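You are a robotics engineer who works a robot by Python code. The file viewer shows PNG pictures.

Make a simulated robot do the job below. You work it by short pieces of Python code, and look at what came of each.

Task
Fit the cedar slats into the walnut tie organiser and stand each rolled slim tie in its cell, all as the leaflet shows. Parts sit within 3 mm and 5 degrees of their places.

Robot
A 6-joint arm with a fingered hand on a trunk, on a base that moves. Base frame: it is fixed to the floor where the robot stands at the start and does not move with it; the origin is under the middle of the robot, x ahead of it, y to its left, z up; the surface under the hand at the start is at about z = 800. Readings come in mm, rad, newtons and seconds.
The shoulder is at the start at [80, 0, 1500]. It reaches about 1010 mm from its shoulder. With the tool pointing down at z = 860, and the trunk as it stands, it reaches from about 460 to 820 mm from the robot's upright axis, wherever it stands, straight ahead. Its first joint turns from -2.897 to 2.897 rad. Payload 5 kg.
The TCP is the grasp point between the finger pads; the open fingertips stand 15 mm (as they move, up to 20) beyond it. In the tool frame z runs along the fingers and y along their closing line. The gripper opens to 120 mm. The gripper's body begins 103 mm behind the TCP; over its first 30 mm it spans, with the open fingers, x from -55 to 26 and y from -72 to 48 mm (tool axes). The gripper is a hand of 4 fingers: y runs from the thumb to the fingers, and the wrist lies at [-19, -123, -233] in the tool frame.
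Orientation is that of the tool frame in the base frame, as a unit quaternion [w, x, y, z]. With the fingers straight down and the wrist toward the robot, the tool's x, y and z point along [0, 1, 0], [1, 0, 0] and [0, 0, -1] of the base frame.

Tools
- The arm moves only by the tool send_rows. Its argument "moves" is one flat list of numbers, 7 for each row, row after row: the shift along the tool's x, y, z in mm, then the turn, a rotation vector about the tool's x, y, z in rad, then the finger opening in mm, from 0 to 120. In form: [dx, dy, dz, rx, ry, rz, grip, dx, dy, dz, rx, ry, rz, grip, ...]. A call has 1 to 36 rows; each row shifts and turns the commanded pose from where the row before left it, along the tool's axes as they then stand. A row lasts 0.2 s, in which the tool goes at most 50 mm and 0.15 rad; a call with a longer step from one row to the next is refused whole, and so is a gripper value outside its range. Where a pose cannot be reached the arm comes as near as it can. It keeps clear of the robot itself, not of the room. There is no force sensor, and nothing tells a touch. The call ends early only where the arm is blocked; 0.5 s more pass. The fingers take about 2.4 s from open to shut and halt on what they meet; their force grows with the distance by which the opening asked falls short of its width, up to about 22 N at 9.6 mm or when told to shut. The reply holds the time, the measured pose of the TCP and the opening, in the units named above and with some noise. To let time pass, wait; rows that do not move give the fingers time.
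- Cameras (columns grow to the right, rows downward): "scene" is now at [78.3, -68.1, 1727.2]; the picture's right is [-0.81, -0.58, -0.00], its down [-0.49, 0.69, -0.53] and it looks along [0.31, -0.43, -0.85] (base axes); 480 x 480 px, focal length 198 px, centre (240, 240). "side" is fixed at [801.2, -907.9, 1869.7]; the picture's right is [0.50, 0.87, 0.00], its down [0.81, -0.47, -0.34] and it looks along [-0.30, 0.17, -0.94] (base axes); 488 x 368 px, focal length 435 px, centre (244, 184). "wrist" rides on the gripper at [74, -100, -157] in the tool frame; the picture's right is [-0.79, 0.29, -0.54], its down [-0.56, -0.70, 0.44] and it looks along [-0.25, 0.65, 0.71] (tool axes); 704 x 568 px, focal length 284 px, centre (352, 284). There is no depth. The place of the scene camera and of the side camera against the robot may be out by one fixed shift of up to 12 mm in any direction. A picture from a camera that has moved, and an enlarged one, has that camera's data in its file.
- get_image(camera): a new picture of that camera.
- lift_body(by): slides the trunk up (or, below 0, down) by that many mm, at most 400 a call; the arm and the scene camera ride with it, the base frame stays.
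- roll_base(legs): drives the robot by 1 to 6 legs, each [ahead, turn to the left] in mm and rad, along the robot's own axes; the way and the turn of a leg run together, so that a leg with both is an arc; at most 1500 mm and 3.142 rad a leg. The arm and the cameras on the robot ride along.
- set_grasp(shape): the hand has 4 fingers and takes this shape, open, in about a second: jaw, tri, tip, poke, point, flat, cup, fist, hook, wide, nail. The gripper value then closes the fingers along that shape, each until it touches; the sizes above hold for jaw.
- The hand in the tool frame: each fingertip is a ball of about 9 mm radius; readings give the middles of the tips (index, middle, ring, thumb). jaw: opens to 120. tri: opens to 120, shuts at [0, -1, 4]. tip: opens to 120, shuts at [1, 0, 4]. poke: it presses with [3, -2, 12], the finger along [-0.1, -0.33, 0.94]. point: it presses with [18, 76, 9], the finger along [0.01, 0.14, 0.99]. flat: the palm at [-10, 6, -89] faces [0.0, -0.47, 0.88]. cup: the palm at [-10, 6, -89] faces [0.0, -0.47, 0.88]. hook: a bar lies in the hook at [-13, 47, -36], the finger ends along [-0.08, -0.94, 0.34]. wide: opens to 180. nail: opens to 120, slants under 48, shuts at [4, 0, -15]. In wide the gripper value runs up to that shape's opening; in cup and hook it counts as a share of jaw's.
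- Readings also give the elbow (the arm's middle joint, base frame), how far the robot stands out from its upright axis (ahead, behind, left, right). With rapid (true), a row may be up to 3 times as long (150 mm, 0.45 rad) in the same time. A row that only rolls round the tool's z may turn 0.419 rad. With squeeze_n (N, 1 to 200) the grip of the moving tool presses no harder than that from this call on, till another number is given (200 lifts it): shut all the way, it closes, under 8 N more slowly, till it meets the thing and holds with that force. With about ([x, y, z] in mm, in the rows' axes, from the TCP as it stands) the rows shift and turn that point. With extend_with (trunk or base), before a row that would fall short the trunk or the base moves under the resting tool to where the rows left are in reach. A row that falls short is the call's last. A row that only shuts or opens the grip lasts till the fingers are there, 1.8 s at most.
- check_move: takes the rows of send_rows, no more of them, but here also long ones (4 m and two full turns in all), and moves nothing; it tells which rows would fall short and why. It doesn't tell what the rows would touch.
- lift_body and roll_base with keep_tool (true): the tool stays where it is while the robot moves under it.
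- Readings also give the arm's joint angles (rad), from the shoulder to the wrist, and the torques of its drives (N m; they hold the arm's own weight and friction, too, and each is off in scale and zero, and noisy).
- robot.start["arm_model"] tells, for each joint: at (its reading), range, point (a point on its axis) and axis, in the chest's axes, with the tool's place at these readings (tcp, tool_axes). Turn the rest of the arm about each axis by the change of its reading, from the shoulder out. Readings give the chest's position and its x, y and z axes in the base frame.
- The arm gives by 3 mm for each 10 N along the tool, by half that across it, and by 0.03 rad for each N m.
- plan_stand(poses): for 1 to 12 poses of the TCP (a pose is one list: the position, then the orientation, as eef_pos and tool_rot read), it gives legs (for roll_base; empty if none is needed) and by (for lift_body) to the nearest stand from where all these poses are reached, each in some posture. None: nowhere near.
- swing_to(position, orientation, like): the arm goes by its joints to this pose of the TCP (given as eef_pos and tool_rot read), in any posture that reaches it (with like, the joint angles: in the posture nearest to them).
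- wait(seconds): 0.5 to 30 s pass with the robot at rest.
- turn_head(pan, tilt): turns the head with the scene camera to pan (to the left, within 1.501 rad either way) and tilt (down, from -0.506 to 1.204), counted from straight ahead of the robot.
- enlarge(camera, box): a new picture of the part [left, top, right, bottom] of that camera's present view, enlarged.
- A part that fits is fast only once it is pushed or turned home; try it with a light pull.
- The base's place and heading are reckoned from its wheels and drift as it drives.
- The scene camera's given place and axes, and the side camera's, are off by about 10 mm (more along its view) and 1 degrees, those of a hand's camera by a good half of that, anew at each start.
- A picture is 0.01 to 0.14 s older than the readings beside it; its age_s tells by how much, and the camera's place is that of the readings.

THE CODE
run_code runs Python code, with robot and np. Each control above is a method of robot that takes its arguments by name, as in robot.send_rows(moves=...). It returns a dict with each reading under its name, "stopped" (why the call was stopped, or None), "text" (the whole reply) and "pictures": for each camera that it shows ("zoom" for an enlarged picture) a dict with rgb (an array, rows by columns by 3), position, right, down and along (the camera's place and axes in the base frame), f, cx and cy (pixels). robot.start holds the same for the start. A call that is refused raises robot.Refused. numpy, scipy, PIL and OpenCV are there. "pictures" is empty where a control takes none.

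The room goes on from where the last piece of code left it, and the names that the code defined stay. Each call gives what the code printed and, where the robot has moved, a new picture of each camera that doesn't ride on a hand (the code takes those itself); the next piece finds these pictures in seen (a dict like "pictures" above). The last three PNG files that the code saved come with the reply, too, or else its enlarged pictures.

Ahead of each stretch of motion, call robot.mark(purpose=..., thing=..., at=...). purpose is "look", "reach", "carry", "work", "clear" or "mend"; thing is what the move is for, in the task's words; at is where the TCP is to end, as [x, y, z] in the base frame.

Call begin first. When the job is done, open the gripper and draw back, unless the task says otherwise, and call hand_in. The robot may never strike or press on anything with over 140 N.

Request:
begin()

```text
The code runs in /workdir/runs/start0.
time_s: 0.0
eef_pos: [249.0, -506.7, 1087.6]
tool_rot: [0.0, 0.707, 0.708, -0.001]
gripper_width: 119.7
shape: jaw
fingertips: [[7.8, 68.1, 4.2], [-14.2, 69.0, 5.1], [-36.4, 69.0, 0.1], [0.1, -68.9, 2.0]]
joint angles: [1.482, 0.492, 0.0, 1.682, 0.716, -1.991, -1.117]
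joint torques: [0.24, 22.46, 0.51, 8.26, 0.99, 0.81, 0.09]
elbow: [99.4, -226.1, 1158.7]
trunk travel left (down, up): [-780.0, 60.0]
robot x, y, heading: [0.7, 1.6, -0.001]
stands out: [342.0, 296.0, 338.0, 581.0]
chest position: [0.4, -0.9, 1500.6]
chest axes: [[1.0, 0.0, 0.0], [0.0, 1.0, 0.0002], [0.0, -0.0002, 1.0]]
head pan, tilt: [-0.953, 1.014]
at 0 s; pictures: scene, side
```

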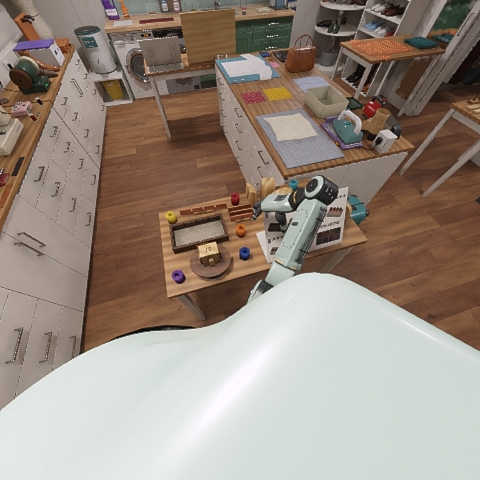

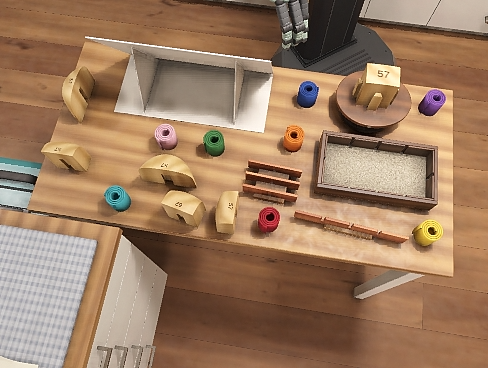

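```python
from PIL import Image
import os
print(os.getcwd())
print({k:(v if k!='pictures' else None) for k,v in robot.start.items() if k!='text'})
def save(p,name,scale=1):
    im=Image.fromarray(np.asarray(p['rgb']).astype(np.uint8))
    if scale!=1: im=im.resize((int(im.width*scale),int(im.height*scale)),Image.LANCZOS)
    im.save(name)
r=robot.enlarge(camera='scene',box=[250,170,370,290]); z1=r['pictures']['zoom']; save(z1,'a.png')
print(r['text'])
r=robot.enlarge(camera='scene',box=[150,180,270,300]); z2=r['pictures']['zoom']; save(z2,'b.png')
r=robot.get_image(camera='wrist'); w0=r['pictures']['wrist']; save(w0,'c.png')
print({k:v for k,v in w0.items() if k!='rgb'})
print({k:v for k,v in z1.items() if k!='rgb'}, z1['rgb'].shape)
```

```text
/workdir/runs/start0
{'stopped': None, 'time_s': 0.0, 'eef_pos': [249.0, -506.7, 1087.6], 'tool_rot': [0.0, 0.707, 0.708, -0.001], 'gripper_width': 119.7, 'shape': 'jaw', 'fingertips': [[7.8, 68.1, 4.2], [-14.2, 69.0, 5.1], [-36.4, 69.0, 0.1], [0.1, -68.9, 2.0]], 'joint angles': [1.482, 0.492, 0.0, 1.682, 0.716, -1.991, -1.117], 'joint torques': [0.24, 22.46, 0.51, 8.26, 0.99, 0.81, 0.09], 'elbow': [99.4, -226.1, 1158.7], 'trunk travel left (down, up)': [-780.0, 60.0], 'robot x, y, heading': [0.7, 1.6, -0.001], 'stands out': [342.0, 296.0, 338.0, 581.0], 'chest position': [0.4, -0.9, 1500.6], 'chest axes': [[1.0, 0.0, 0.0], [0.0, 1.0, 0.0002], [0.0, -0.0002, 1.0]], 'head pan, tilt': [-0.953, 1.014], 'pictures': None, 'arm_model': {'at': [1.48091, 0.49201, 0.0, 1.68215, 0.71558, -1.99194, -1.11719], 'range': [[-2.86234, 2.86234], [-1.15192, 2.16421], [0.0, 0.0], [0.03491, 2.56563], [-2.86234, 2.86234], [-2.00713, 2.00713], [-3.00197, 3.00197]], 'point': [[79.9, 0.3, 105.1], [79.9, 0.3, 0.1], [85.1, -57.2, -107.6], [100.3, -225.3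, -340.4], [110.3, -336.4, -310.6], [127.3, -525.9, -179.4], [169.4, -525.9, -235.4]], 'axis': [[0.0, -0.0002, -1.0], [-0.996, -0.0897, 0.0], [0.0, 0.0, 0.0], [-0.996, -0.0897, 0.0], [0.0738, -0.8201, 0.5675], [-0.7183, -0.4385, -0.5402], [0.6012, -0.0004, -0.7991]], 'slides': [False, False, False, False, False, False, False], 'tcp': [250.1, -506.6, -412.5], 'tool_axes': [[0.0, 1.0, -0.0005], [1.0, 0.0, -0.0008], [-0.0008, -0.0005, -1.0]]}}
4.00 times; it has an f, cx and cy of its own
{'position': array([ 148.4, -433.8, 1244.8]), 'right': array([ 0.2875, -0.79  ,  0.5415]), 'down': array([-0.7009, -0.5588, -0.4432]), 'along': array([ 0.6527, -0.2521, -0.7144]), 'f': 283.6, 'cx': 352.0, 'cy': 284.0, 'age_s': 0.046}
{'position': array([  78.3,  -68.1, 1727.2]), 'right': array([-8.148e-01, -5.797e-01, -1.000e-04]), 'down': array([-0.492 ,  0.6916, -0.5287]), 'along': array([ 0.3065, -0.4308, -0.8488]), 'f': 791.9, 'cx': -40.0, 'cy': 280.0, 'age_s': 0.022} (480, 480, 3)
at 0 s; pictures: a.png, b.png, c.png
```

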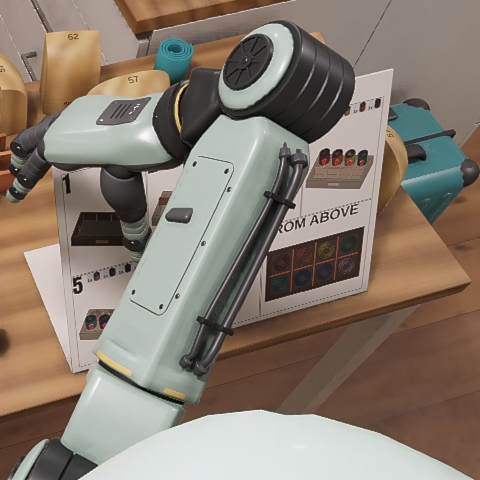

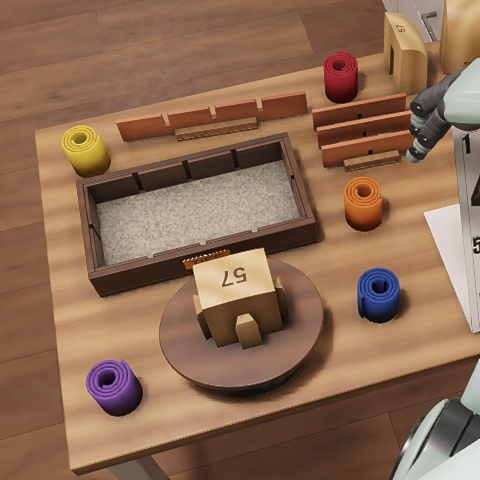

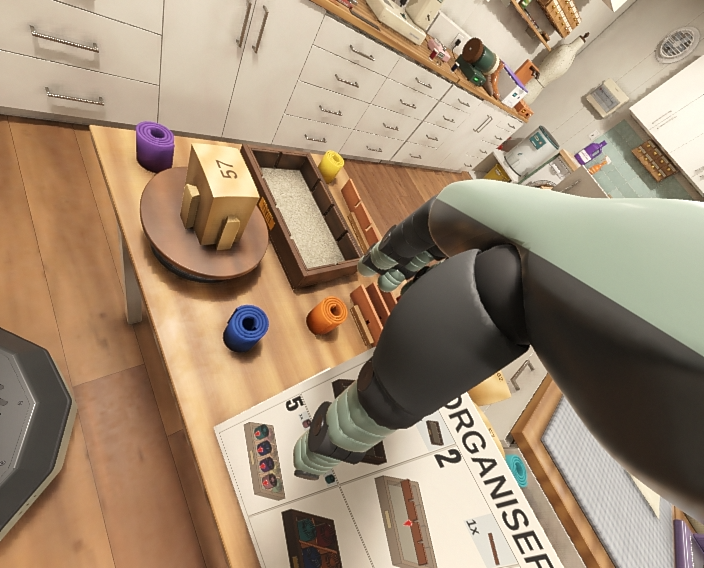

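```python
def zoom(cam,box,name=None,scale=1):
    r=robot.enlarge(camera=cam,box=box); z=r['pictures']['zoom']
    if name: save(z,name,scale)
    return z
zoom('wrist',[200,340,480,568],'a.png',1.5)
zoom('scene',[305,185,355,255],'b.png',2)
zoom('side',[220,110,464,294],'c.png',2)
```

```text
at 0 s; pictures: a.png, b.png, c.png
```

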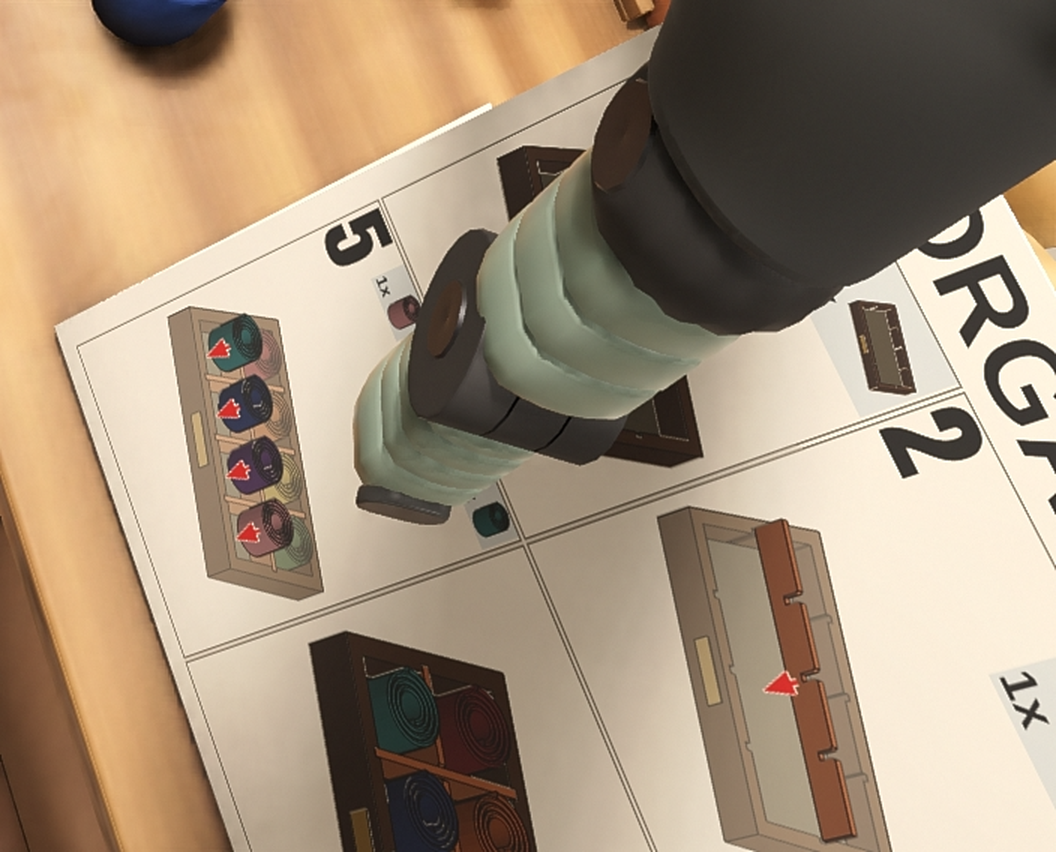

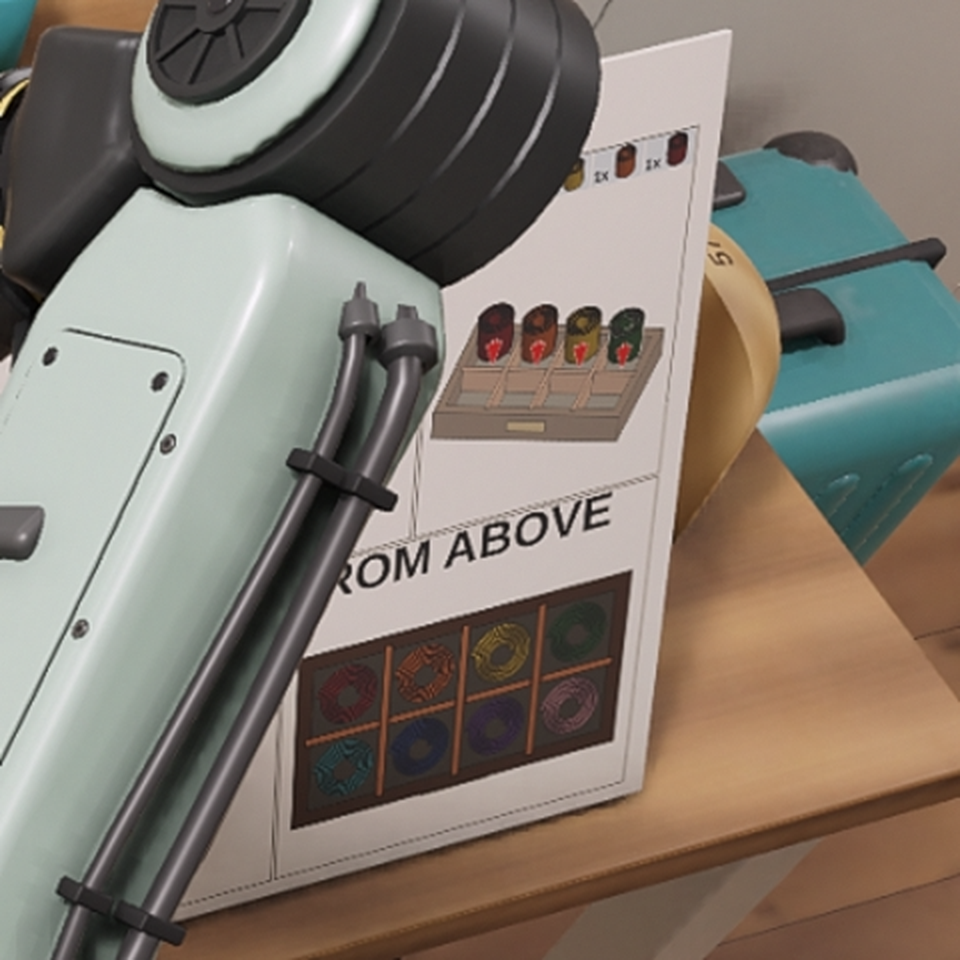

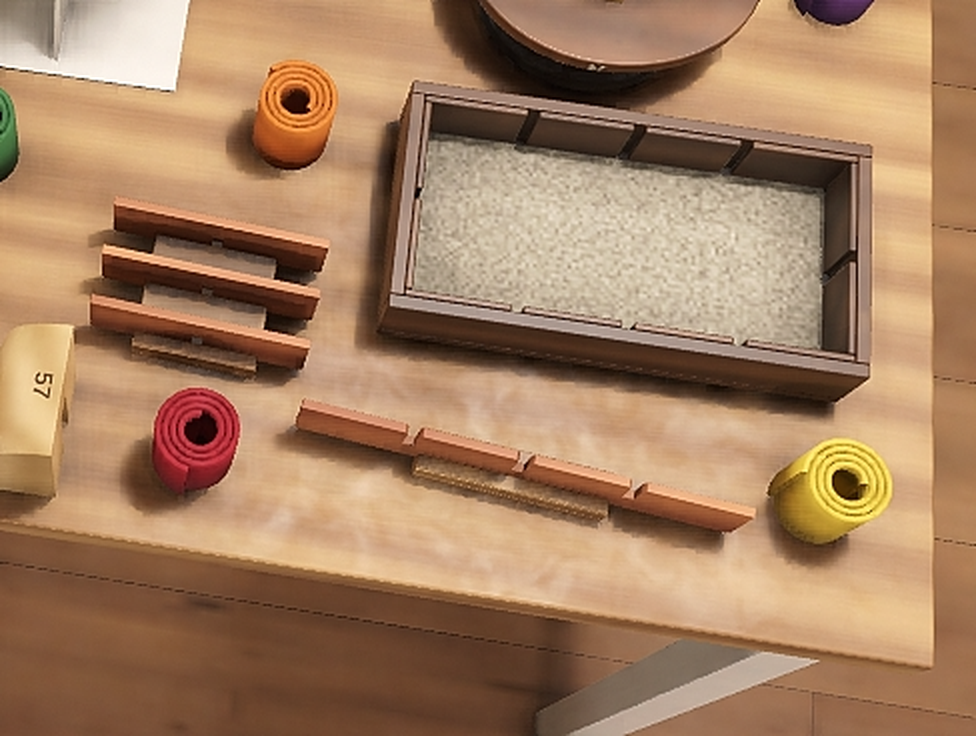

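```python
import cv2
from scipy.spatial.transform import Rotation as Rot
def cam_of(p): return {k:(np.array(p[k],float) if k in('position','right','down','along') else p[k]) for k in('position','right','down','along','f','cx','cy')}
def ray(c,u,v):
    d=np.array(c['along'])+np.array(c['right'])*(u-c['cx'])/c['f']+np.array(c['down'])*(v-c['cy'])/c['f']
    return d/np.linalg.norm(d)
def back(c,u,v,z):
    d=ray(c,u,v); p=np.array(c['position']); return p+d*(z-p[2])/d[2]
def proj(c,P):
    q=np.asarray(P,float)-np.array(c['position'])
    a=q@np.array(c['along'])
    return np.stack([c['cx']+c['f']*(q@np.array(c['right']))/a, c['cy']+c['f']*(q@np.array(c['down']))/a],-1)
def tri(obs):
    A=np.zeros((3,3));b=np.zeros(3)
    for c,u,v in obs:
        d=ray(c,u,v);M=np.eye(3)-np.outer(d,d);A+=M;b+=M@np.array(c['position'])
    P=np.linalg.solve(A,b)
    return P,[np.linalg.norm(np.cross(P-c['position'],ray(c,u,v))) for c,u,v in obs]
def mosaic(cam,box,k=6,n=1):
    # stitched enlargement, k times
    base=robot.get_image(camera=cam)['pictures'][cam]
    H,W=base['rgb'].shape[:2]
    tw,th=W/k,H/k
    l,t,r_,b=box
    out=np.zeros((int(round((b-t)*k)),int(round((r_-l)*k)),3),np.float32); wt=np.zeros(out.shape[:2],np.float32)
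    c=cam_of(base); c['f']=base['f']*k; c['cx']=(base['cx']-l)*k; c['cy']=(base['cy']-t)*k
    y=t
    while y<b:
        x=l
        y0=min(y,H-int(th))
        while x<r_:
            x0=min(x,W-int(tw))
            for _ in range(n):
                z=robot.enlarge(camera=cam,box=[x0,y0,x0+int(tw),y0+int(th)])['pictures']['zoom']
                s=c['f']/z['f']
                M=np.array([[s,0,c['cx']-s*z['cx']+0.5*s-0.5],[0,s,c['cy']-s*z['cy']+0.5*s-0.5]])
                im=cv2.warpAffine(z['rgb'].astype(np.float32),M,(out.shape[1],out.shape[0]),flags=cv2.INTER_CUBIC,borderMode=cv2.BORDER_REPLICATE)
                m=cv2.warpAffine(np.ones(z['rgb'].shape[:2],np.float32),M,(out.shape[1],out.shape[0]),flags=cv2.INTER_NEAREST)
                out+=im*m[...,None]; wt+=m
            x+=int(tw)-2
        y+=int(th)-2
    c['rgb']=np.clip(out/np.maximum(wt,1e-3)[...,None],0,255).astype(np.uint8)
    return c
S0=mosaic('side',[20,20,470,290])
print(S0['rgb'].shape,{k:v for k,v in S0.items() if k!='rgb'})
def crop(c,box,name=None,scale=1):
    l,t,r_,b=box
    d=dict(c); im=c['rgb'][t:b,l:r_]
    if scale!=1: im=cv2.resize(im,None,fx=scale,fy=scale,interpolation=cv2.INTER_CUBIC)
    d['rgb']=im; d['f']=c['f']*scale; d['cx']=(c['cx']-l)*scale; d['cy']=(c['cy']-t)*scale
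    if name: save(d,name)
    return d
crop(S0,[1700,600,2600,1200],'a.png',1.5)
crop(S0,[1300,780,2600,1450],'b.png',1)
save(S0,'c.png',0.5)
```

```text
(1620, 2700, 3) {'position': array([ 801.2, -907.9, 1869.7]), 'right': array([0.5014, 0.8652, 0.    ]), 'down': array([ 0.8129, -0.471 , -0.3425]), 'along': array([-0.2963,  0.1717, -0.9395]), 'f': 2608.2, 'cx': 1344.0, 'cy': 984.0}
at 0 s; pictures: a.png, b.png, c.png
```

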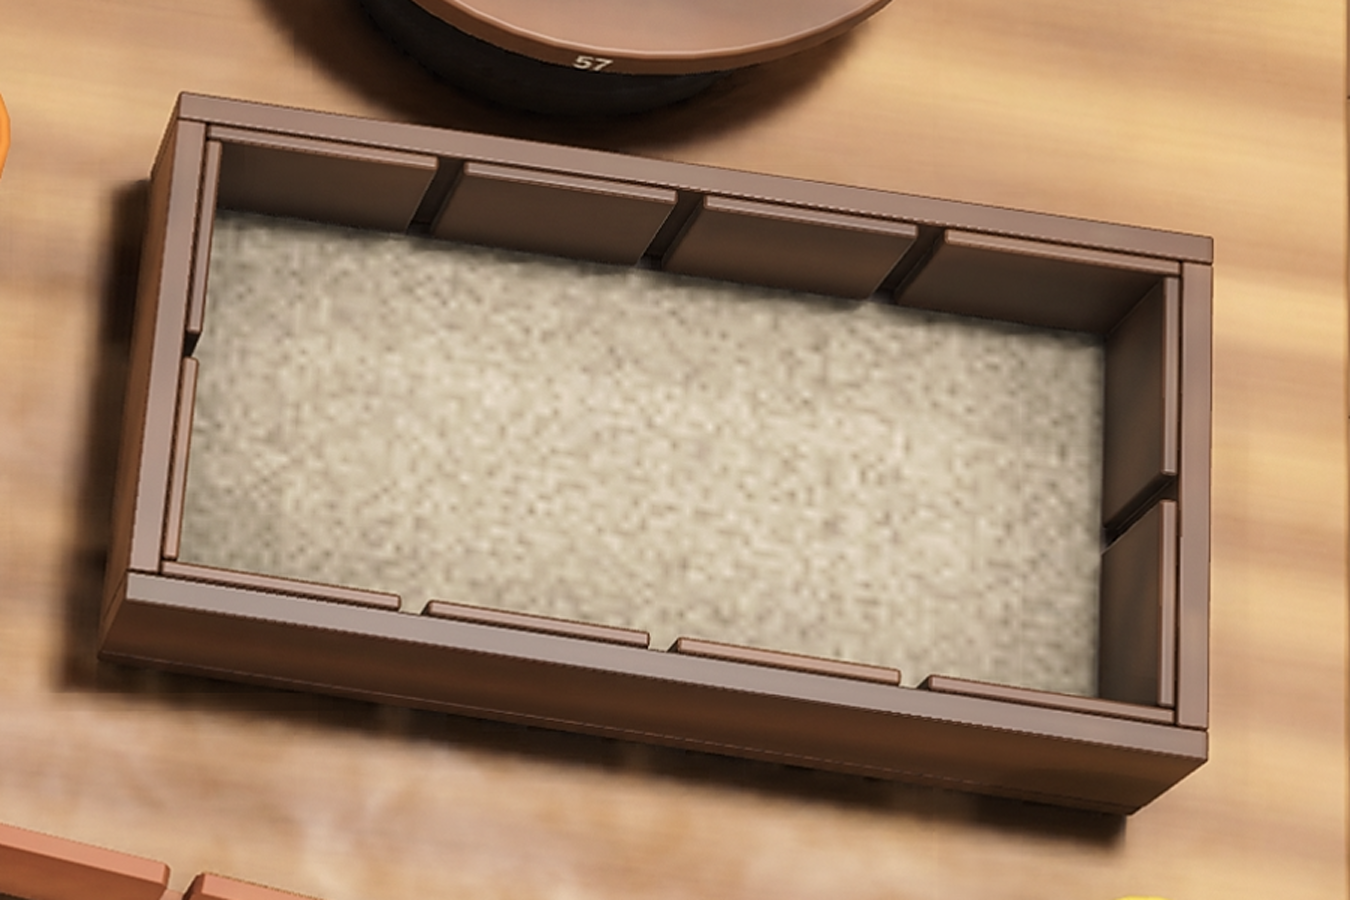

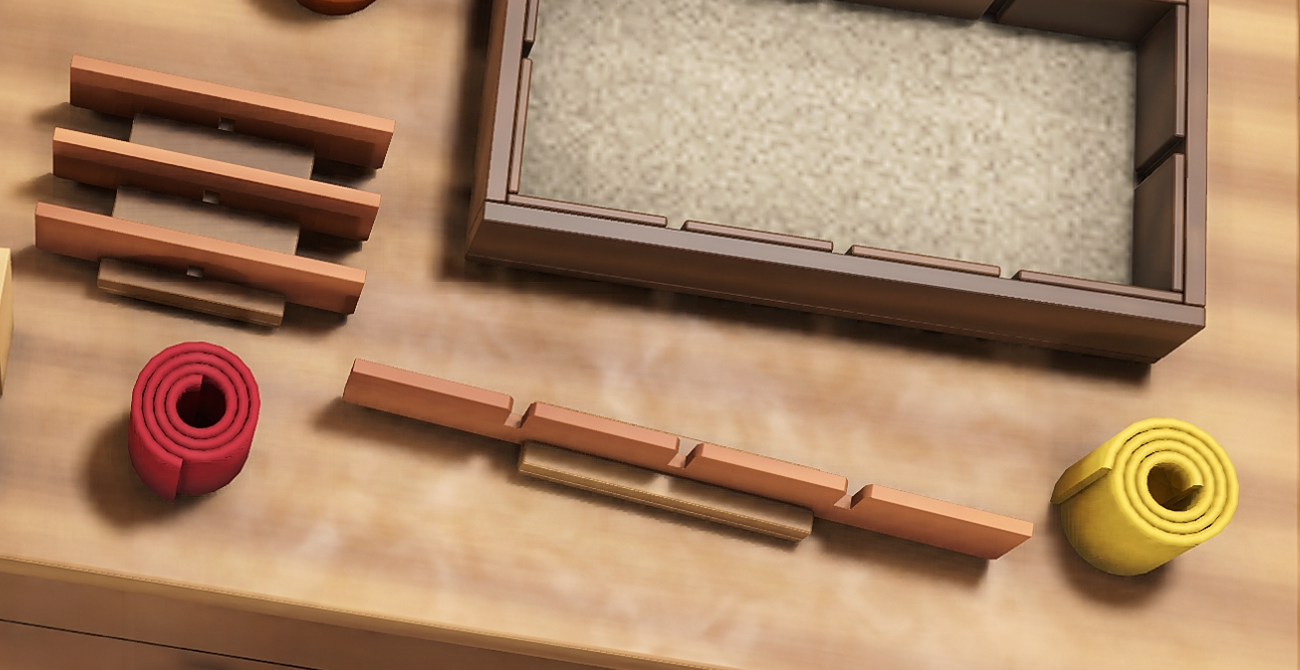

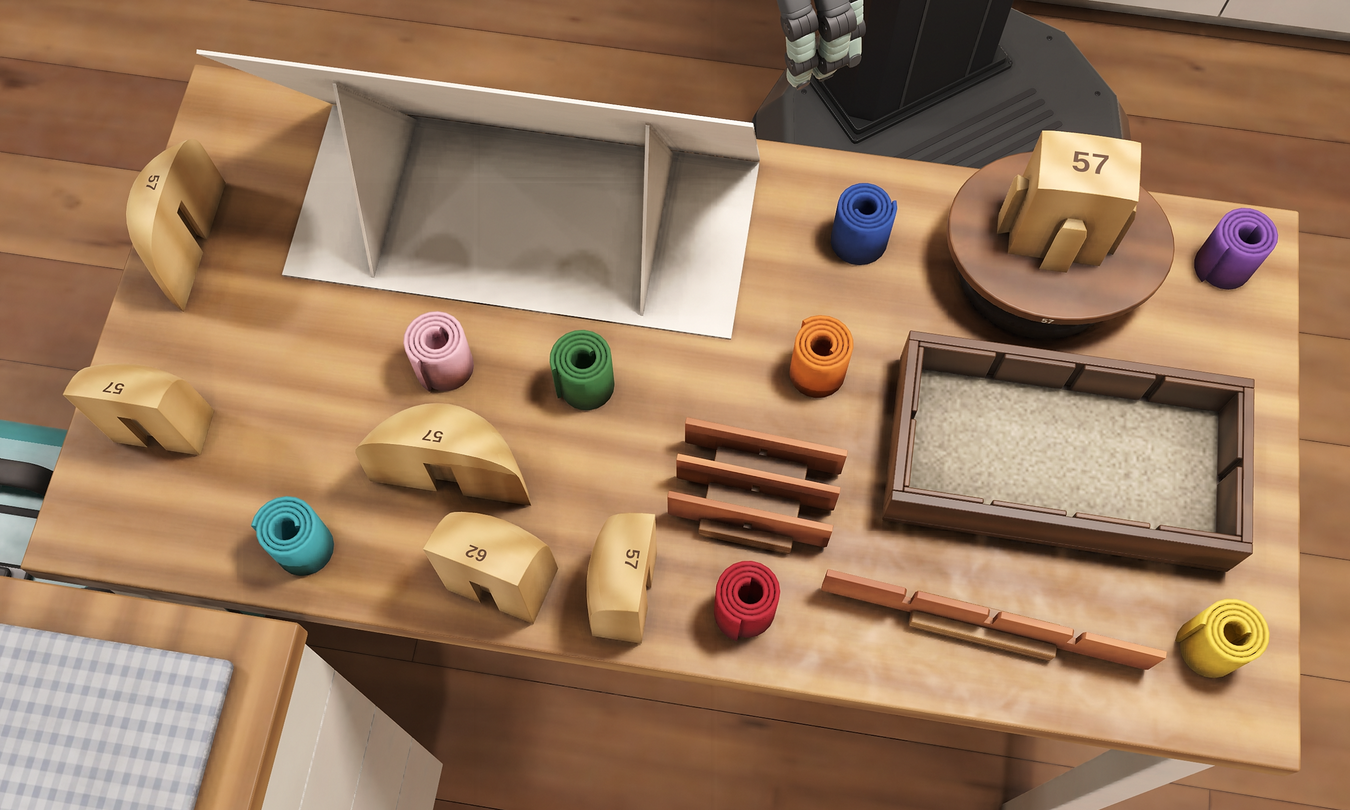

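```python
C0=mosaic('scene',[150,170,380,305],n=3)
W0=mosaic('wrist',[80,100,420,380],k=4)
crop(C0,[0,60,750,790],'a.png',1.7)
save(W0,'b.png')
crop(S0,[1400,0,1900,250],'c.png',2)
```

```text
at 0 s; pictures: a.png, b.png, c.png
```

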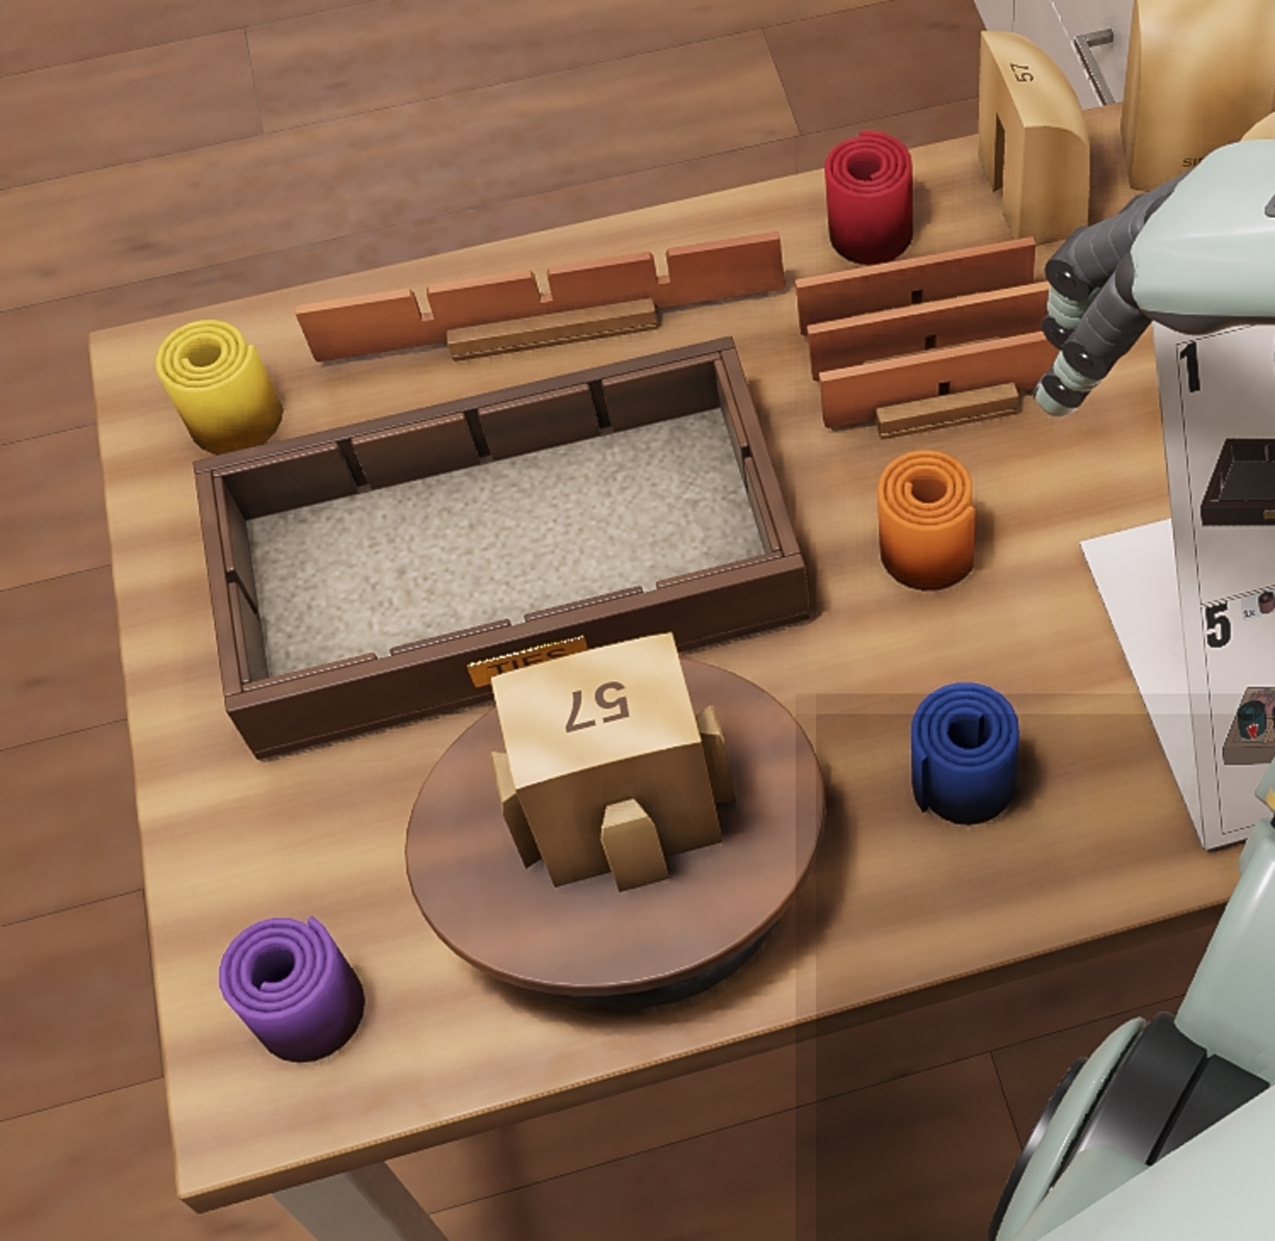

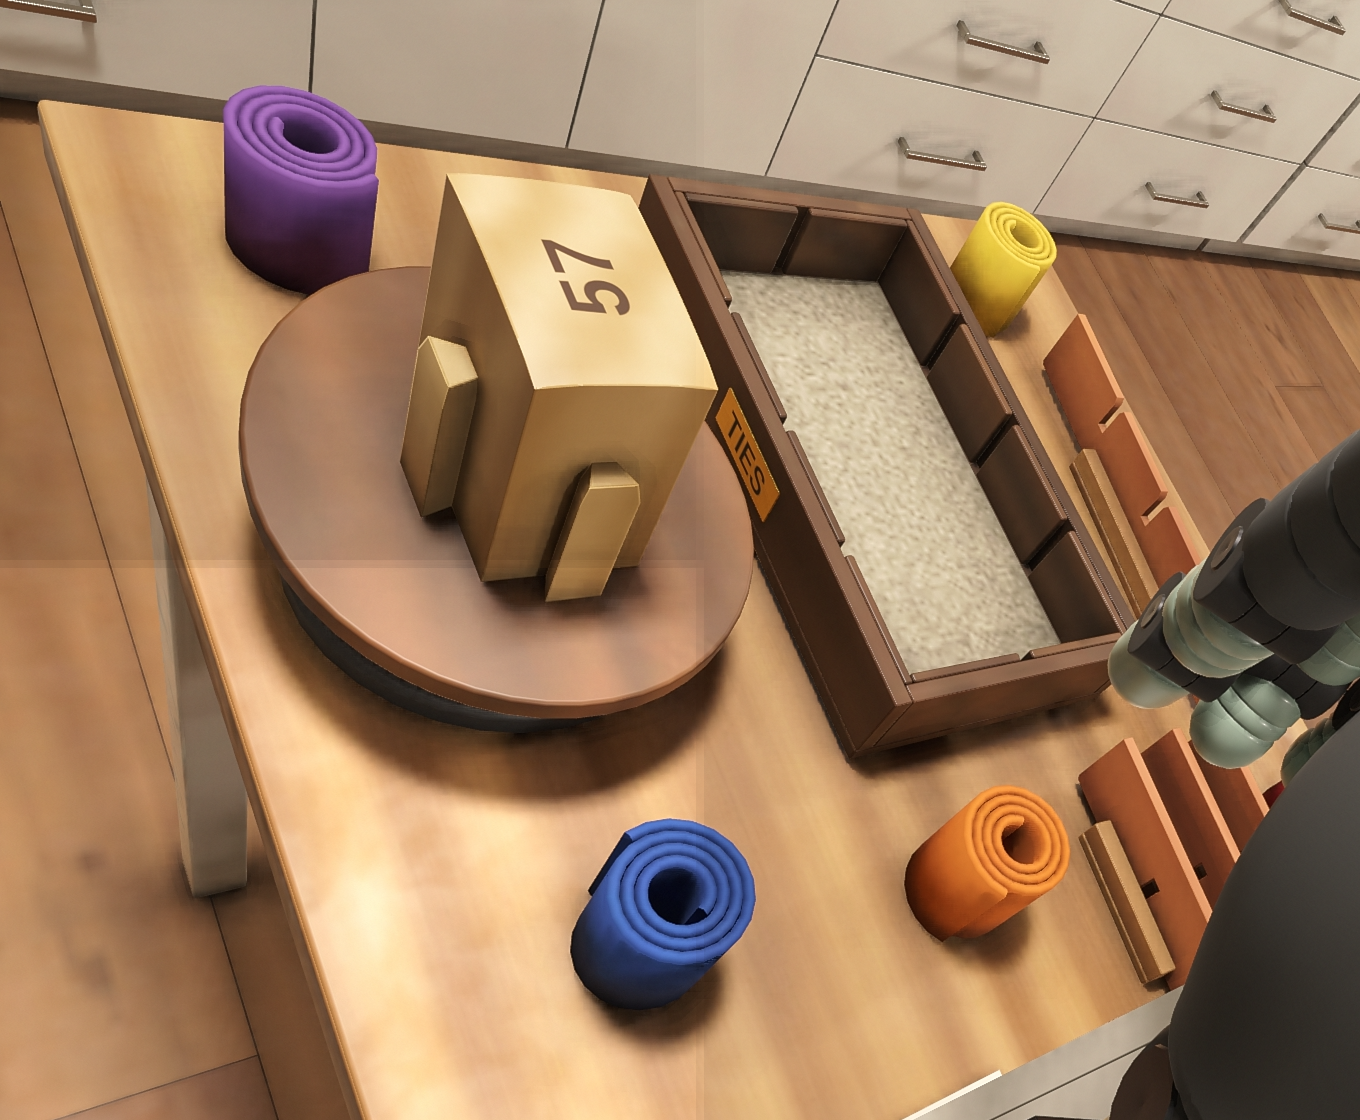

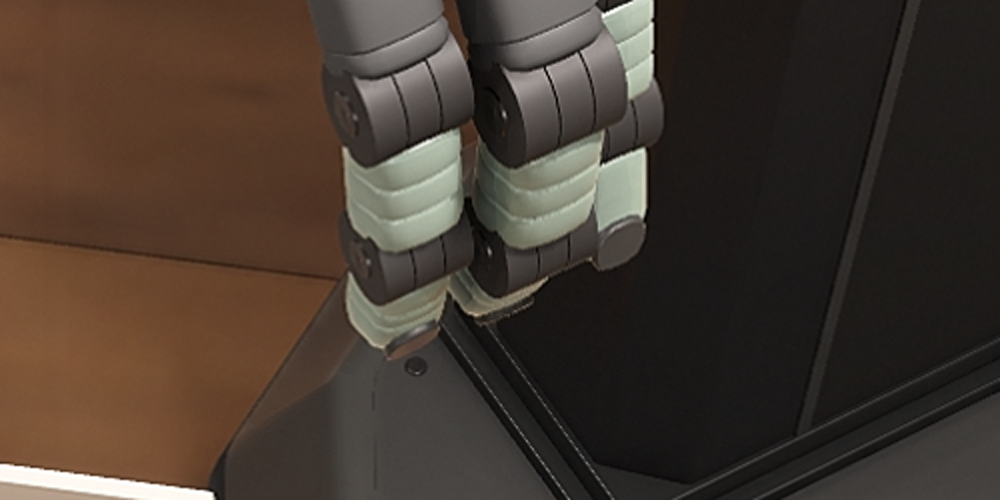

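```python
Ca=crop(C0,[0,60,750,790],None,1.7); Sa=crop(S0,[1700,600,2600,1200],None,1.5); Sb=crop(S0,[1300,780,2600,1450]); Sc=crop(S0,[0,0,2700,1620],None,0.5)
obs={
'FLt':[(Ca,225,711),(Sa,1213,238),(W0,650,177)],
'FRt':[(Ca,805,567),(Sa,181,92),(W0,896,707)],
'BLt':[(Ca,193,465),(Sa,1207,759),(W0,919,210)],
'BRt':[(Ca,732,337),(Sa,126,599)],
'FRb':[(Ca,811,617),(W0,851,760)],
'tabFL':[(Ca,181,1197),(Sc,1298,211),(W0,38,101)],
'tabBL':[(Ca,90,333),(Sc,1300,769)],
'longL':[(Ca,297,311),(Sb,1032,529),(W0,1082,315)],
'longR':[(Ca,779,234),(Sb,354,365)],
'yellow':[(Ca,204,355),(Sb,1176,481),(W0,1021,234)],
'purple':[(Ca,272,965),(Sc,1250,233),(W0,303,131)],
'blue':[(Ca,965,730),(Sc,866,206),(W0,679,892)],
'orange':[(Ca,927,487),(Sc,825,342),(W0,1020,840)],
'red':[(Ca,868,166),(Sb,199,402)],
's1L':[(Ca,820,376),(Sb,394,126),(W0,1127,740)],
's2L':[(Ca,808,328),(Sb,379,199),(W0,1174,731)],
's3L':[(Ca,795,284),(Sb,364,276)],
's3R':[(Ca,1034,240),(Sb,37,207)],
'blk1':[(Ca,491,676),(Sc,1141,199),(W0,640,196)],
'blk2':[(Ca,672,633),(Sc,1035,189),(W0,717,390)],
'blk3':[(Ca,702,740),(Sc,1042,131),(W0,535,389)],
'blk4':[(Ca,516,789),(Sc,1141,142),(W0,448,174)],
}
for k,o in obs.items():
    P,e=tri(o); print(k,P.round(1),np.round(e,1))
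```

```text
FLt [ 637.3 -255.2  862.6] [ 9.2 10.8  5.1]
FRt [ 452.6 -483.4  867.1] [ 9.2 11.8  6.8]
BLt [ 759.  -352.9  863.5] [7.4 8.8 3.2]
BRt [ 576.6 -580.5  875.1] [8. 8.]
FRb [ 443.2 -486.5  825.7] [5.3 5.3]
tabFL [508.7 -74.5 805.8] [12.4 14.3  5.8]
tabBL [ 919.1 -404.4  814.4] [6.9 6.9]
longL [ 791.  -462.2  859.6] [7.  8.5 3.9]
longR [ 602.2 -657.4  871.8] [6.8 6.8]
yellow [ 803.7 -405.8  868.3] [7.9 8.9 4.1]
purple [ 522.5 -171.7  866.9] [11.  12.1  5.9]
blue [ 330.7 -450.7  872.2] [ 9.3 12.4  7.7]
orange [ 426.9 -555.   874.1] [ 9.6 12.3  7.8]
red [ 586.2 -720.6  881.9] [7. 7.]
s1L [ 520.4 -589.2  862.7] [ 8.6 10.5  7.5]
s2L [ 545.  -611.9  862.9] [ 8.7 10.   7.9]
s3L [ 572.7 -633.6  871.2] [6.7 6.7]
s3R [ 481.  -733.7  874.8] [7.5 7.5]
blk1 [ 485.1 -308.5  974.6] [ 9.4 12.2  5.1]
blk2 [ 434.3 -370.8  972.2] [9.1 9.7 5.4]
blk3 [ 391.  -335.7  972.7] [10.4 11.8  6.1]
blk4 [ 440.6 -273.2  972.8] [10.3 11.7  5.4]
at 0 s; pictures: none, as the robot has not moved
```

```python
from scipy.optimize import least_squares
def q2R(q): return Rot.from_quat([q[1],q[2],q[3],q[0]]).as_matrix()
def R2q(R):
    q=Rot.from_matrix(R).as_quat(); return [q[3],q[0],q[1],q[2]]
st=robot.start
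R0=q2R(st['tool_rot']); p0=np.array(st['eef_pos'])
tips=[p0+R0@np.array(t) for t in st['fingertips']]
print(tips)
for c,n in((Ca,'Ca'),(crop(S0,[1400,0,1900,250],None,2),'S'),(W0,'W0')):
    print(n,[proj(c,t).round(0) for t in tips])
Wf=mosaic('wrist',[270,220,450,500],k=5); save(Wf,'a.png')
print([proj(Wf,t).round(0) for t in tips])
Cf=crop(C0,[550,130,900,560],'b.png',3)
print([proj(Cf,t).round(0) for t in tips])
```

```text
[array([ 317.08289925, -498.80976992, 1083.29266917]), array([ 318.0127436 , -520.80972776, 1082.42247137]), array([ 318.05120596, -543.00261129, 1087.45381725]), array([ 180.09717135, -506.70014524, 1085.69731659])]
Ca [array([1056.,  424.]), array([1084.,  389.]), array([1115.,  346.]), array([1371.,  574.])]
S [array([497., 233.]), array([397., 289.]), array([295., 323.]), array([  76., -274.])]
W0 [array([1146.,  688.]), array([1223.,  744.]), array([1314.,  790.]), array([ 944., 1397.])]
[array([483., 259.]), array([579., 330.]), array([692., 387.]), array([ 229., 1147.])]
[array([214., 538.]), array([264., 476.]), array([317., 400.]), array([769., 804.])]
at 0 s; pictures: a.png, b.png
```

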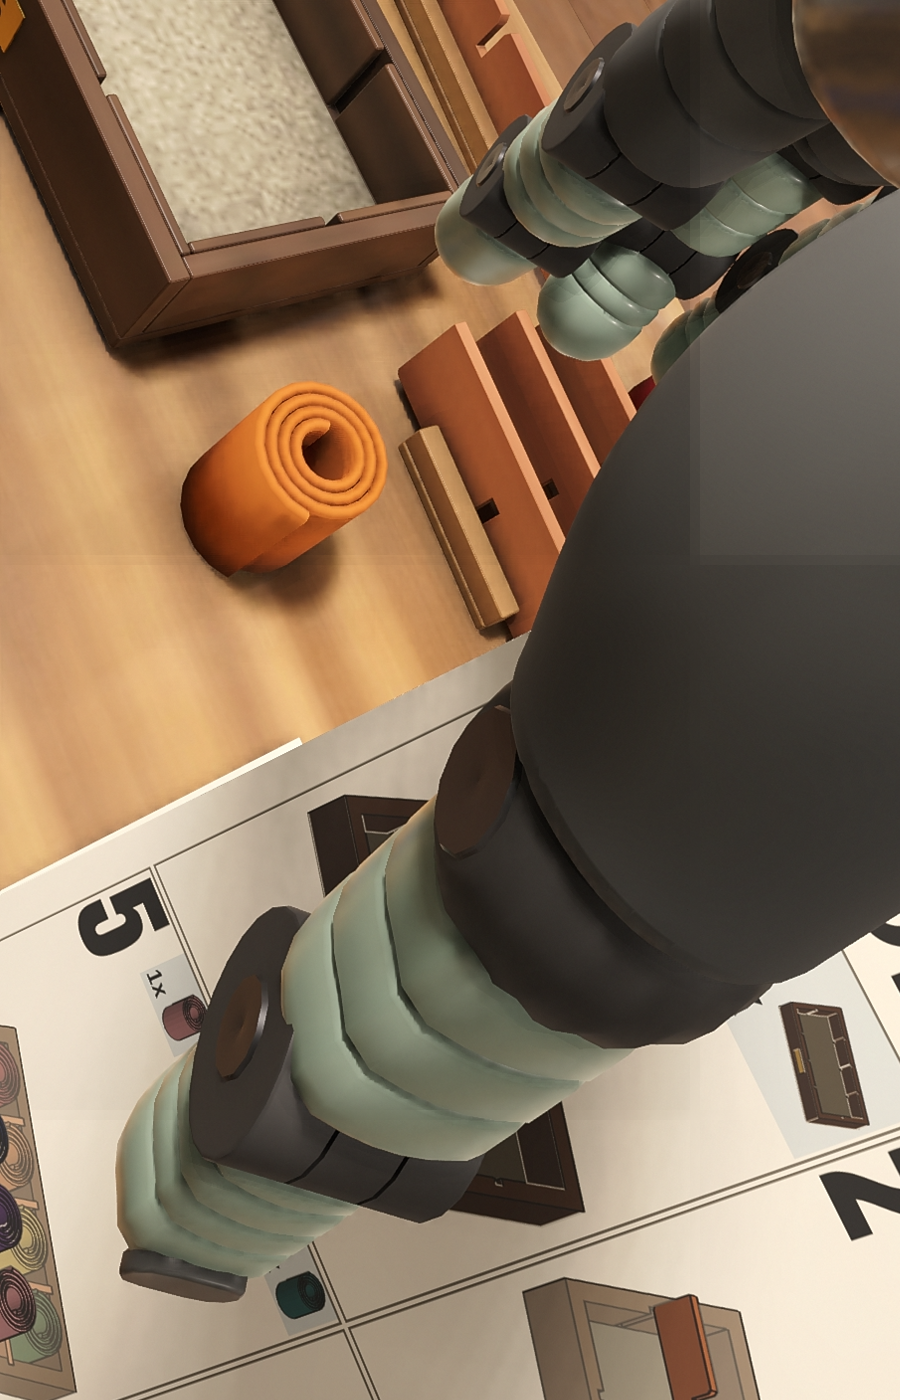

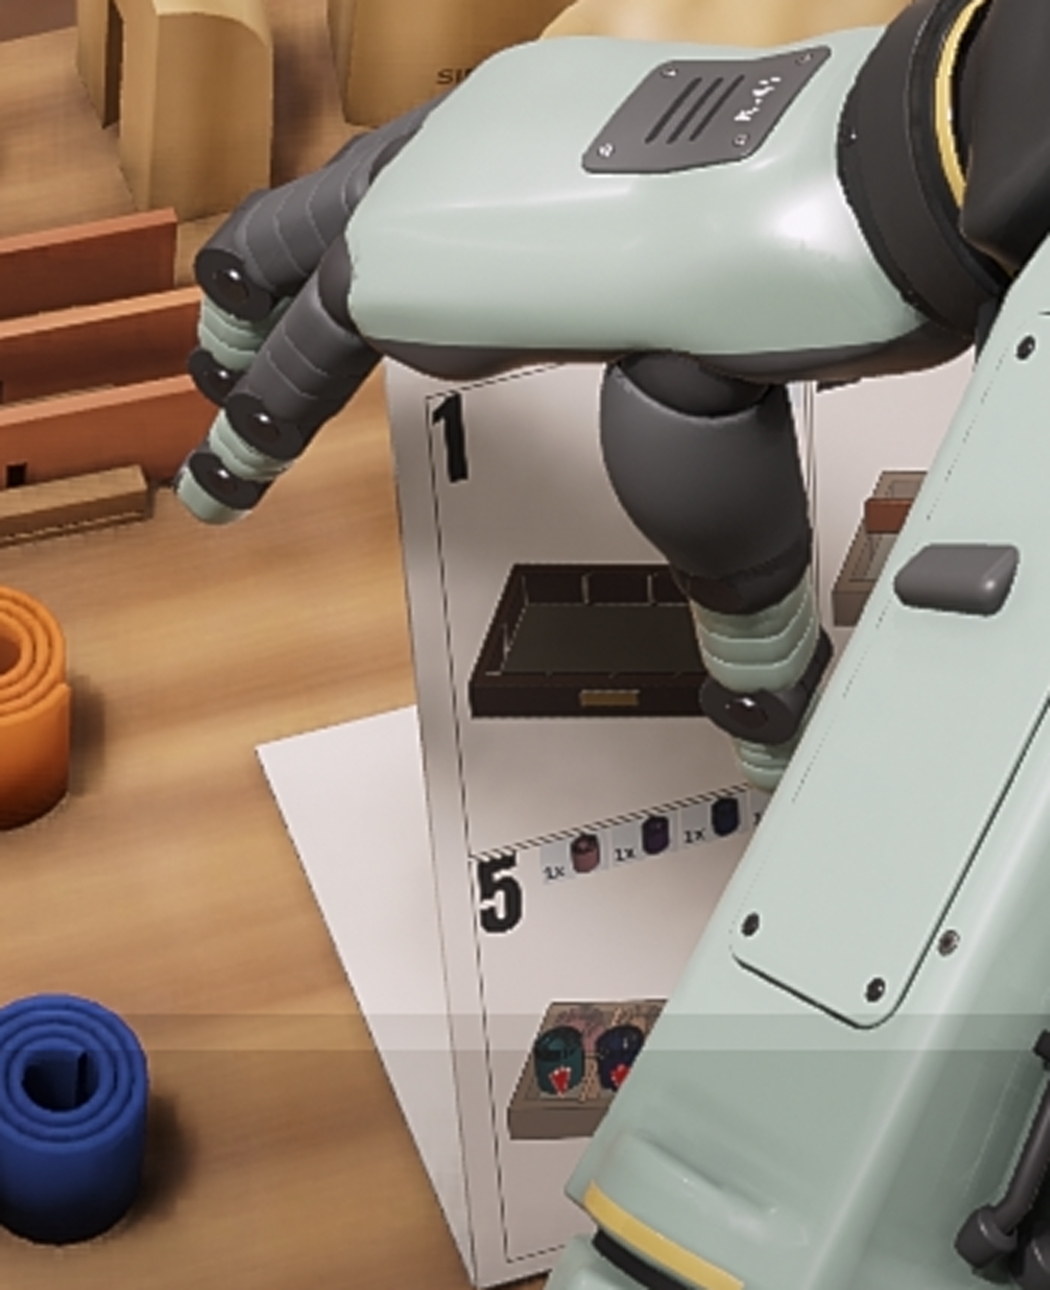

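```python
def adj(c,x):
    # x: shift in camera axes (mm), rotation in camera axes (rad)
    M=np.stack([c['right'],c['down'],c['along']],1); U,_,Vt=np.linalg.svd(M); M=U@Vt
    d=dict(c); d['position']=c['position']+M@x[:3]; N=M@Rot.from_rotvec(x[3:6]).as_matrix()
    d['right'],d['down'],d['along']=N[:,0],N[:,1],N[:,2]; return d
Sf=crop(S0,[1400,0,1900,250],None,2)
for c in (Ca,Cf,C0): c['id']='C'
for c in (Sa,Sb,Sc,Sf,S0): c['id']='S'
for c in (W0,Wf): c['id']='W'
known=[(tips[0],Wf,481,238,1),(tips[1],Wf,586,312,1),(tips[3],Wf,190,1190,2),(tips[0],Sf,615,212,3),(tips[1],Sf,497,272,3),(tips[2],Sf,395,308,3),(tips[0],Cf,207,493,2)]
names=list(obs)
level=[['FLt','FRt','BLt','BRt'],['tabFL','tabBL','FRb'],['yellow','purple','blue','orange','red'],['longL','longR','s1L','s2L','s3L','s3R'],['blk1','blk2','blk3','blk4']]
def mmres(c,P,u,v):
    return (proj(c,P)-[u,v])*((P-c['position'])@c['along'])/c['f']
def res(x):
    X={'C':x[0:6],'S':x[6:12],'W':x[12:18]}; P=dict(zip(names,x[18:].reshape(-1,3))); r=[]
    for k in names:
        for c,u,v in obs[k]: r+=list(mmres(adj(c,X[c['id']]),P[k],u,v)/0.8)
    for T,c,u,v,s in known: r+=list(mmres(adj(c,X[c['id']]),T,u,v)/s)
    for L in level:
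        z=np.array([P[k][2] for k in L]); r+=list((z-z.mean())/0.7)
    r+=list(X['C']/[10,10,12,.015,.015,.015])+list(X['S']/[10,10,12,.015,.015,.015])+list(X['W']/[4,4,5,.008,.008,.008])
    return np.array(r)
x0=np.r_[np.zeros(18),np.concatenate([tri(obs[k])[0] for k in names])]
s=least_squares(res,x0,loss='soft_l1')
X={'C':s.x[0:6],'S':s.x[6:12],'W':s.x[12:18]}; P=dict(zip(names,s.x[18:].reshape(-1,3)))
np.set_printoptions(suppress=True,precision=3,linewidth=150)
print(X)
for k in names: print(k,P[k].round(1),[mmres(adj(c,X[c['id']]),P[k],u,v).round(1) for c,u,v in obs[k]])
for T,c,u,v,s_ in known: print(mmres(adj(c,X[c['id']]),T,u,v))
print(np.linalg.norm(P['FLt']-P['FRt']),np.linalg.norm(P['FLt']-P['BLt']),np.linalg.norm(P['longL']-P['longR']),np.linalg.norm(P['s3L']-P['s3R']))
```

```text
{'C': array([ 2.125, -0.226,  8.31 , -0.011, -0.003,  0.013]), 'S': array([-6.83 ,  1.828, 10.07 ,  0.001, -0.008, -0.008]), 'W': array([ 1.515,  2.918,  9.292, -0.   , -0.004,  0.001])}
FLt [ 629.7 -260.5  858.5] [array([0.9, 0.3]), array([0. , 0.5]), array([-0. , -0.9])]
FRt [ 447.7 -487.   858.7] [array([-0.3, -0.2]), array([-0.2,  0. ]), array([-0.3,  0.2])]
BLt [ 750.4 -357.   858.6] [array([ 0.3, -1. ]), array([0.4, 0. ]), array([-0.9,  0.2])]
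BRt [ 569.  -583.9  858.5] [array([-0.3, -0.1]), array([-0.2, -0.2])]
FRb [ 450.  -489.2  804. ] [array([-0.8,  0.1]), array([0.1, 1. ])]
tabFL [502.6 -81.  803.5] [array([ 0. , -0.2]), array([-0.3, -0.1]), array([ 0. , -0.8])]
tabBL [ 910.  -407.   803.9] [array([0.1, 0.2]), array([0. , 0.1])]
longL [ 782.7 -465.4  853.4] [array([-0.3, -0.5]), array([-0.1, -0.2]), array([-0.3,  0.2])]
longR [ 594.9 -661.1  853.5] [array([0.2, 0. ]), array([0.1, 0.1])]
yellow [ 794.9 -409.4  862.8] [array([-0.8,  0.2]), array([-0.4, -0.2]), array([0.4, 0. ])]
purple [ 516.2 -177.5  862.9] [array([0.3, 0.6]), array([ 0.5, -0.2]), array([0.7, 0.1])]
blue [ 326.9 -454.7  862.7] [array([ 0.6, -0.4]), array([ 0.7, -0.1]), array([-0., -0.])]
orange [ 422.6 -558.8  863.5] [array([-0.6,  0.5]), array([-1. ,  0.4]), array([-0.2,  0.1])]
red [ 578.9 -725.   862.7] [array([-0.4, -0.3]), array([-0.2, -0.3])]
s1L [ 515.3 -592.2  853.5] [array([0.3, 0.4]), array([0.1, 0.1]), array([ 0.3, -0.3])]
s2L [ 539.7 -614.7  853.5] [array([0.5, 1.1]), array([0.2, 0.2]), array([ 0.8, -0.4])]
s3L [ 565.1 -637.2  853.4] [array([ 0.7, -0.1]), array([0.7, 0.1])]
s3R [ 473.2 -738.8  853.5] [array([0.1, 0.1]), array([0. , 0.1])]
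blk1 [ 479.2 -313.8  967.4] [array([-0.2, -0.1]), array([-1.9,  2. ]), array([-2.2, -0.3])]
blk2 [ 428.8 -375.3  966.4] [array([ 0.1, -0.3]), array([ 2., -1.]), array([0.5, 0.5])]
blk3 [ 385.9 -340.8  966.7] [array([-0.4,  0. ]), array([ 0.1, -0.8]), array([0.4, 0.3])]
blk4 [ 435.1 -278.9  967.1] [array([-0.2, -0.1]), array([-0.2,  0.2]), array([-0.3,  0.1])]
[0.059 0.096]
[-0.779  0.003]
[ 1.928 -1.991]
[-3.233  0.682]
[-0.248  0.099]
[-0.392 -0.463]
[ 1.382 -0.39 ]
290.5323228871231 154.60354731940907 271.23478042713765 136.9542474367864
at 0 s; pictures: none, as the robot has not moved
```

```python
def rect(c,O,U,V,ur,vr,z,s=4,grid=10,name=None):
    # image with u to the right, v up
    us=np.arange(ur[0],ur[1],1/s)+0.5/s; vs=np.arange(vr[1],vr[0],-1/s)-0.5/s
    uu,vv=np.meshgrid(us,vs)
    Pw=np.array([O[0],O[1],z])+uu[...,None]*U+vv[...,None]*V
    q=proj(c,Pw)-0.5
    im=cv2.remap(c['rgb'],q[...,0].astype(np.float32),q[...,1].astype(np.float32),cv2.INTER_CUBIC)
    im=np.ascontiguousarray(im)
    if grid:
        for u in np.arange(np.ceil(ur[0]/grid)*grid,ur[1],grid):
            x=int(round((u-ur[0])*s)); cv2.line(im,(x,0),(x,8),(0,255,255),1); cv2.putText(im,str(int(u)),(x-10,20),0,0.35,(0,255,255),1)
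        for v in np.arange(np.ceil(vr[0]/grid)*grid,vr[1],grid):
            y=int(round((vr[1]-v)*s)); cv2.line(im,(0,y),(8,y),(0,255,255),1); cv2.putText(im,str(int(v)),(10,y+4),0,0.35,(0,255,255),1)
    if name: Image.fromarray(im).save(name)
    return im
O=(P['FLt']+P['FRt']+P['BLt']+P['BRt'])/4
U=(P['FRt']-P['FLt']+P['BRt']-P['BLt']);U[2]=0;U/=np.linalg.norm(U);V=np.cross([0,0,1],U)
print(O,U,V)
def B(Pw): d=np.asarray(Pw)-O; return np.array([d@U,d@V,Pw[2]])
def Wd(u,v,z): p=O+u*U+v*V; p[2]=z; return p
S1=adj(S0,X['S']);C1=adj(C0,X['C']);W1=adj(W0,X['W'])
rect(S1,O,U,V,(-160,160),(-90,90),858.5,s=4.5,name='a.png')
rect(S1,O,U,V,(-140,380),(-20,220),853.5,s=3,grid=20,name='b.png')
rect(S1,O,U,V,(-260,900),(-330,300),863,s=1.3,grid=50,name='c.png')
for k in names: print(k,B(P[k]).round(1))
print('robot',B(np.array([0,0,0.])))
```

```text
[ 599.216 -422.097  858.559] [-0.625 -0.78   0.   ] [ 0.78  -0.625  0.   ]
FLt [-145.2  -77.3  858.5]
FRt [145.4 -77.6 858.7]
BLt [-145.3   77.3  858.6]
BRt [145.1  77.6 858.5]
FRb [145.7 -74.5 804. ]
tabFL [-205.8 -288.8  803.5]
tabBL [-206.2  233.1  803.9]
longL [-80.9 170.2 853.4]
longR [189.2 146.1 853.5]
yellow [-132.3  144.8  862.8]
purple [-138.9 -217.7  862.9]
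blue [ 195.7 -192.2  862.7]
orange [217.1 -52.3 863.5]
red [249.1 173.5 862.7]
s1L [185.3  40.9 853.5]
s2L [187.5  74.  853.5]
s3L [189.2 107.9 853.4]
s3R [325.9  99.7 853.5]
blk1 [  -9.4 -161.4  967.4]
blk2 [  70.1 -162.2  966.4]
blk3 [  70.  -217.3  966.7]
blk4 [  -9.1 -217.6  967.1]
robot [  45.33  -731.554    0.   ]
at 0 s; pictures: a.png, b.png, c.png
```

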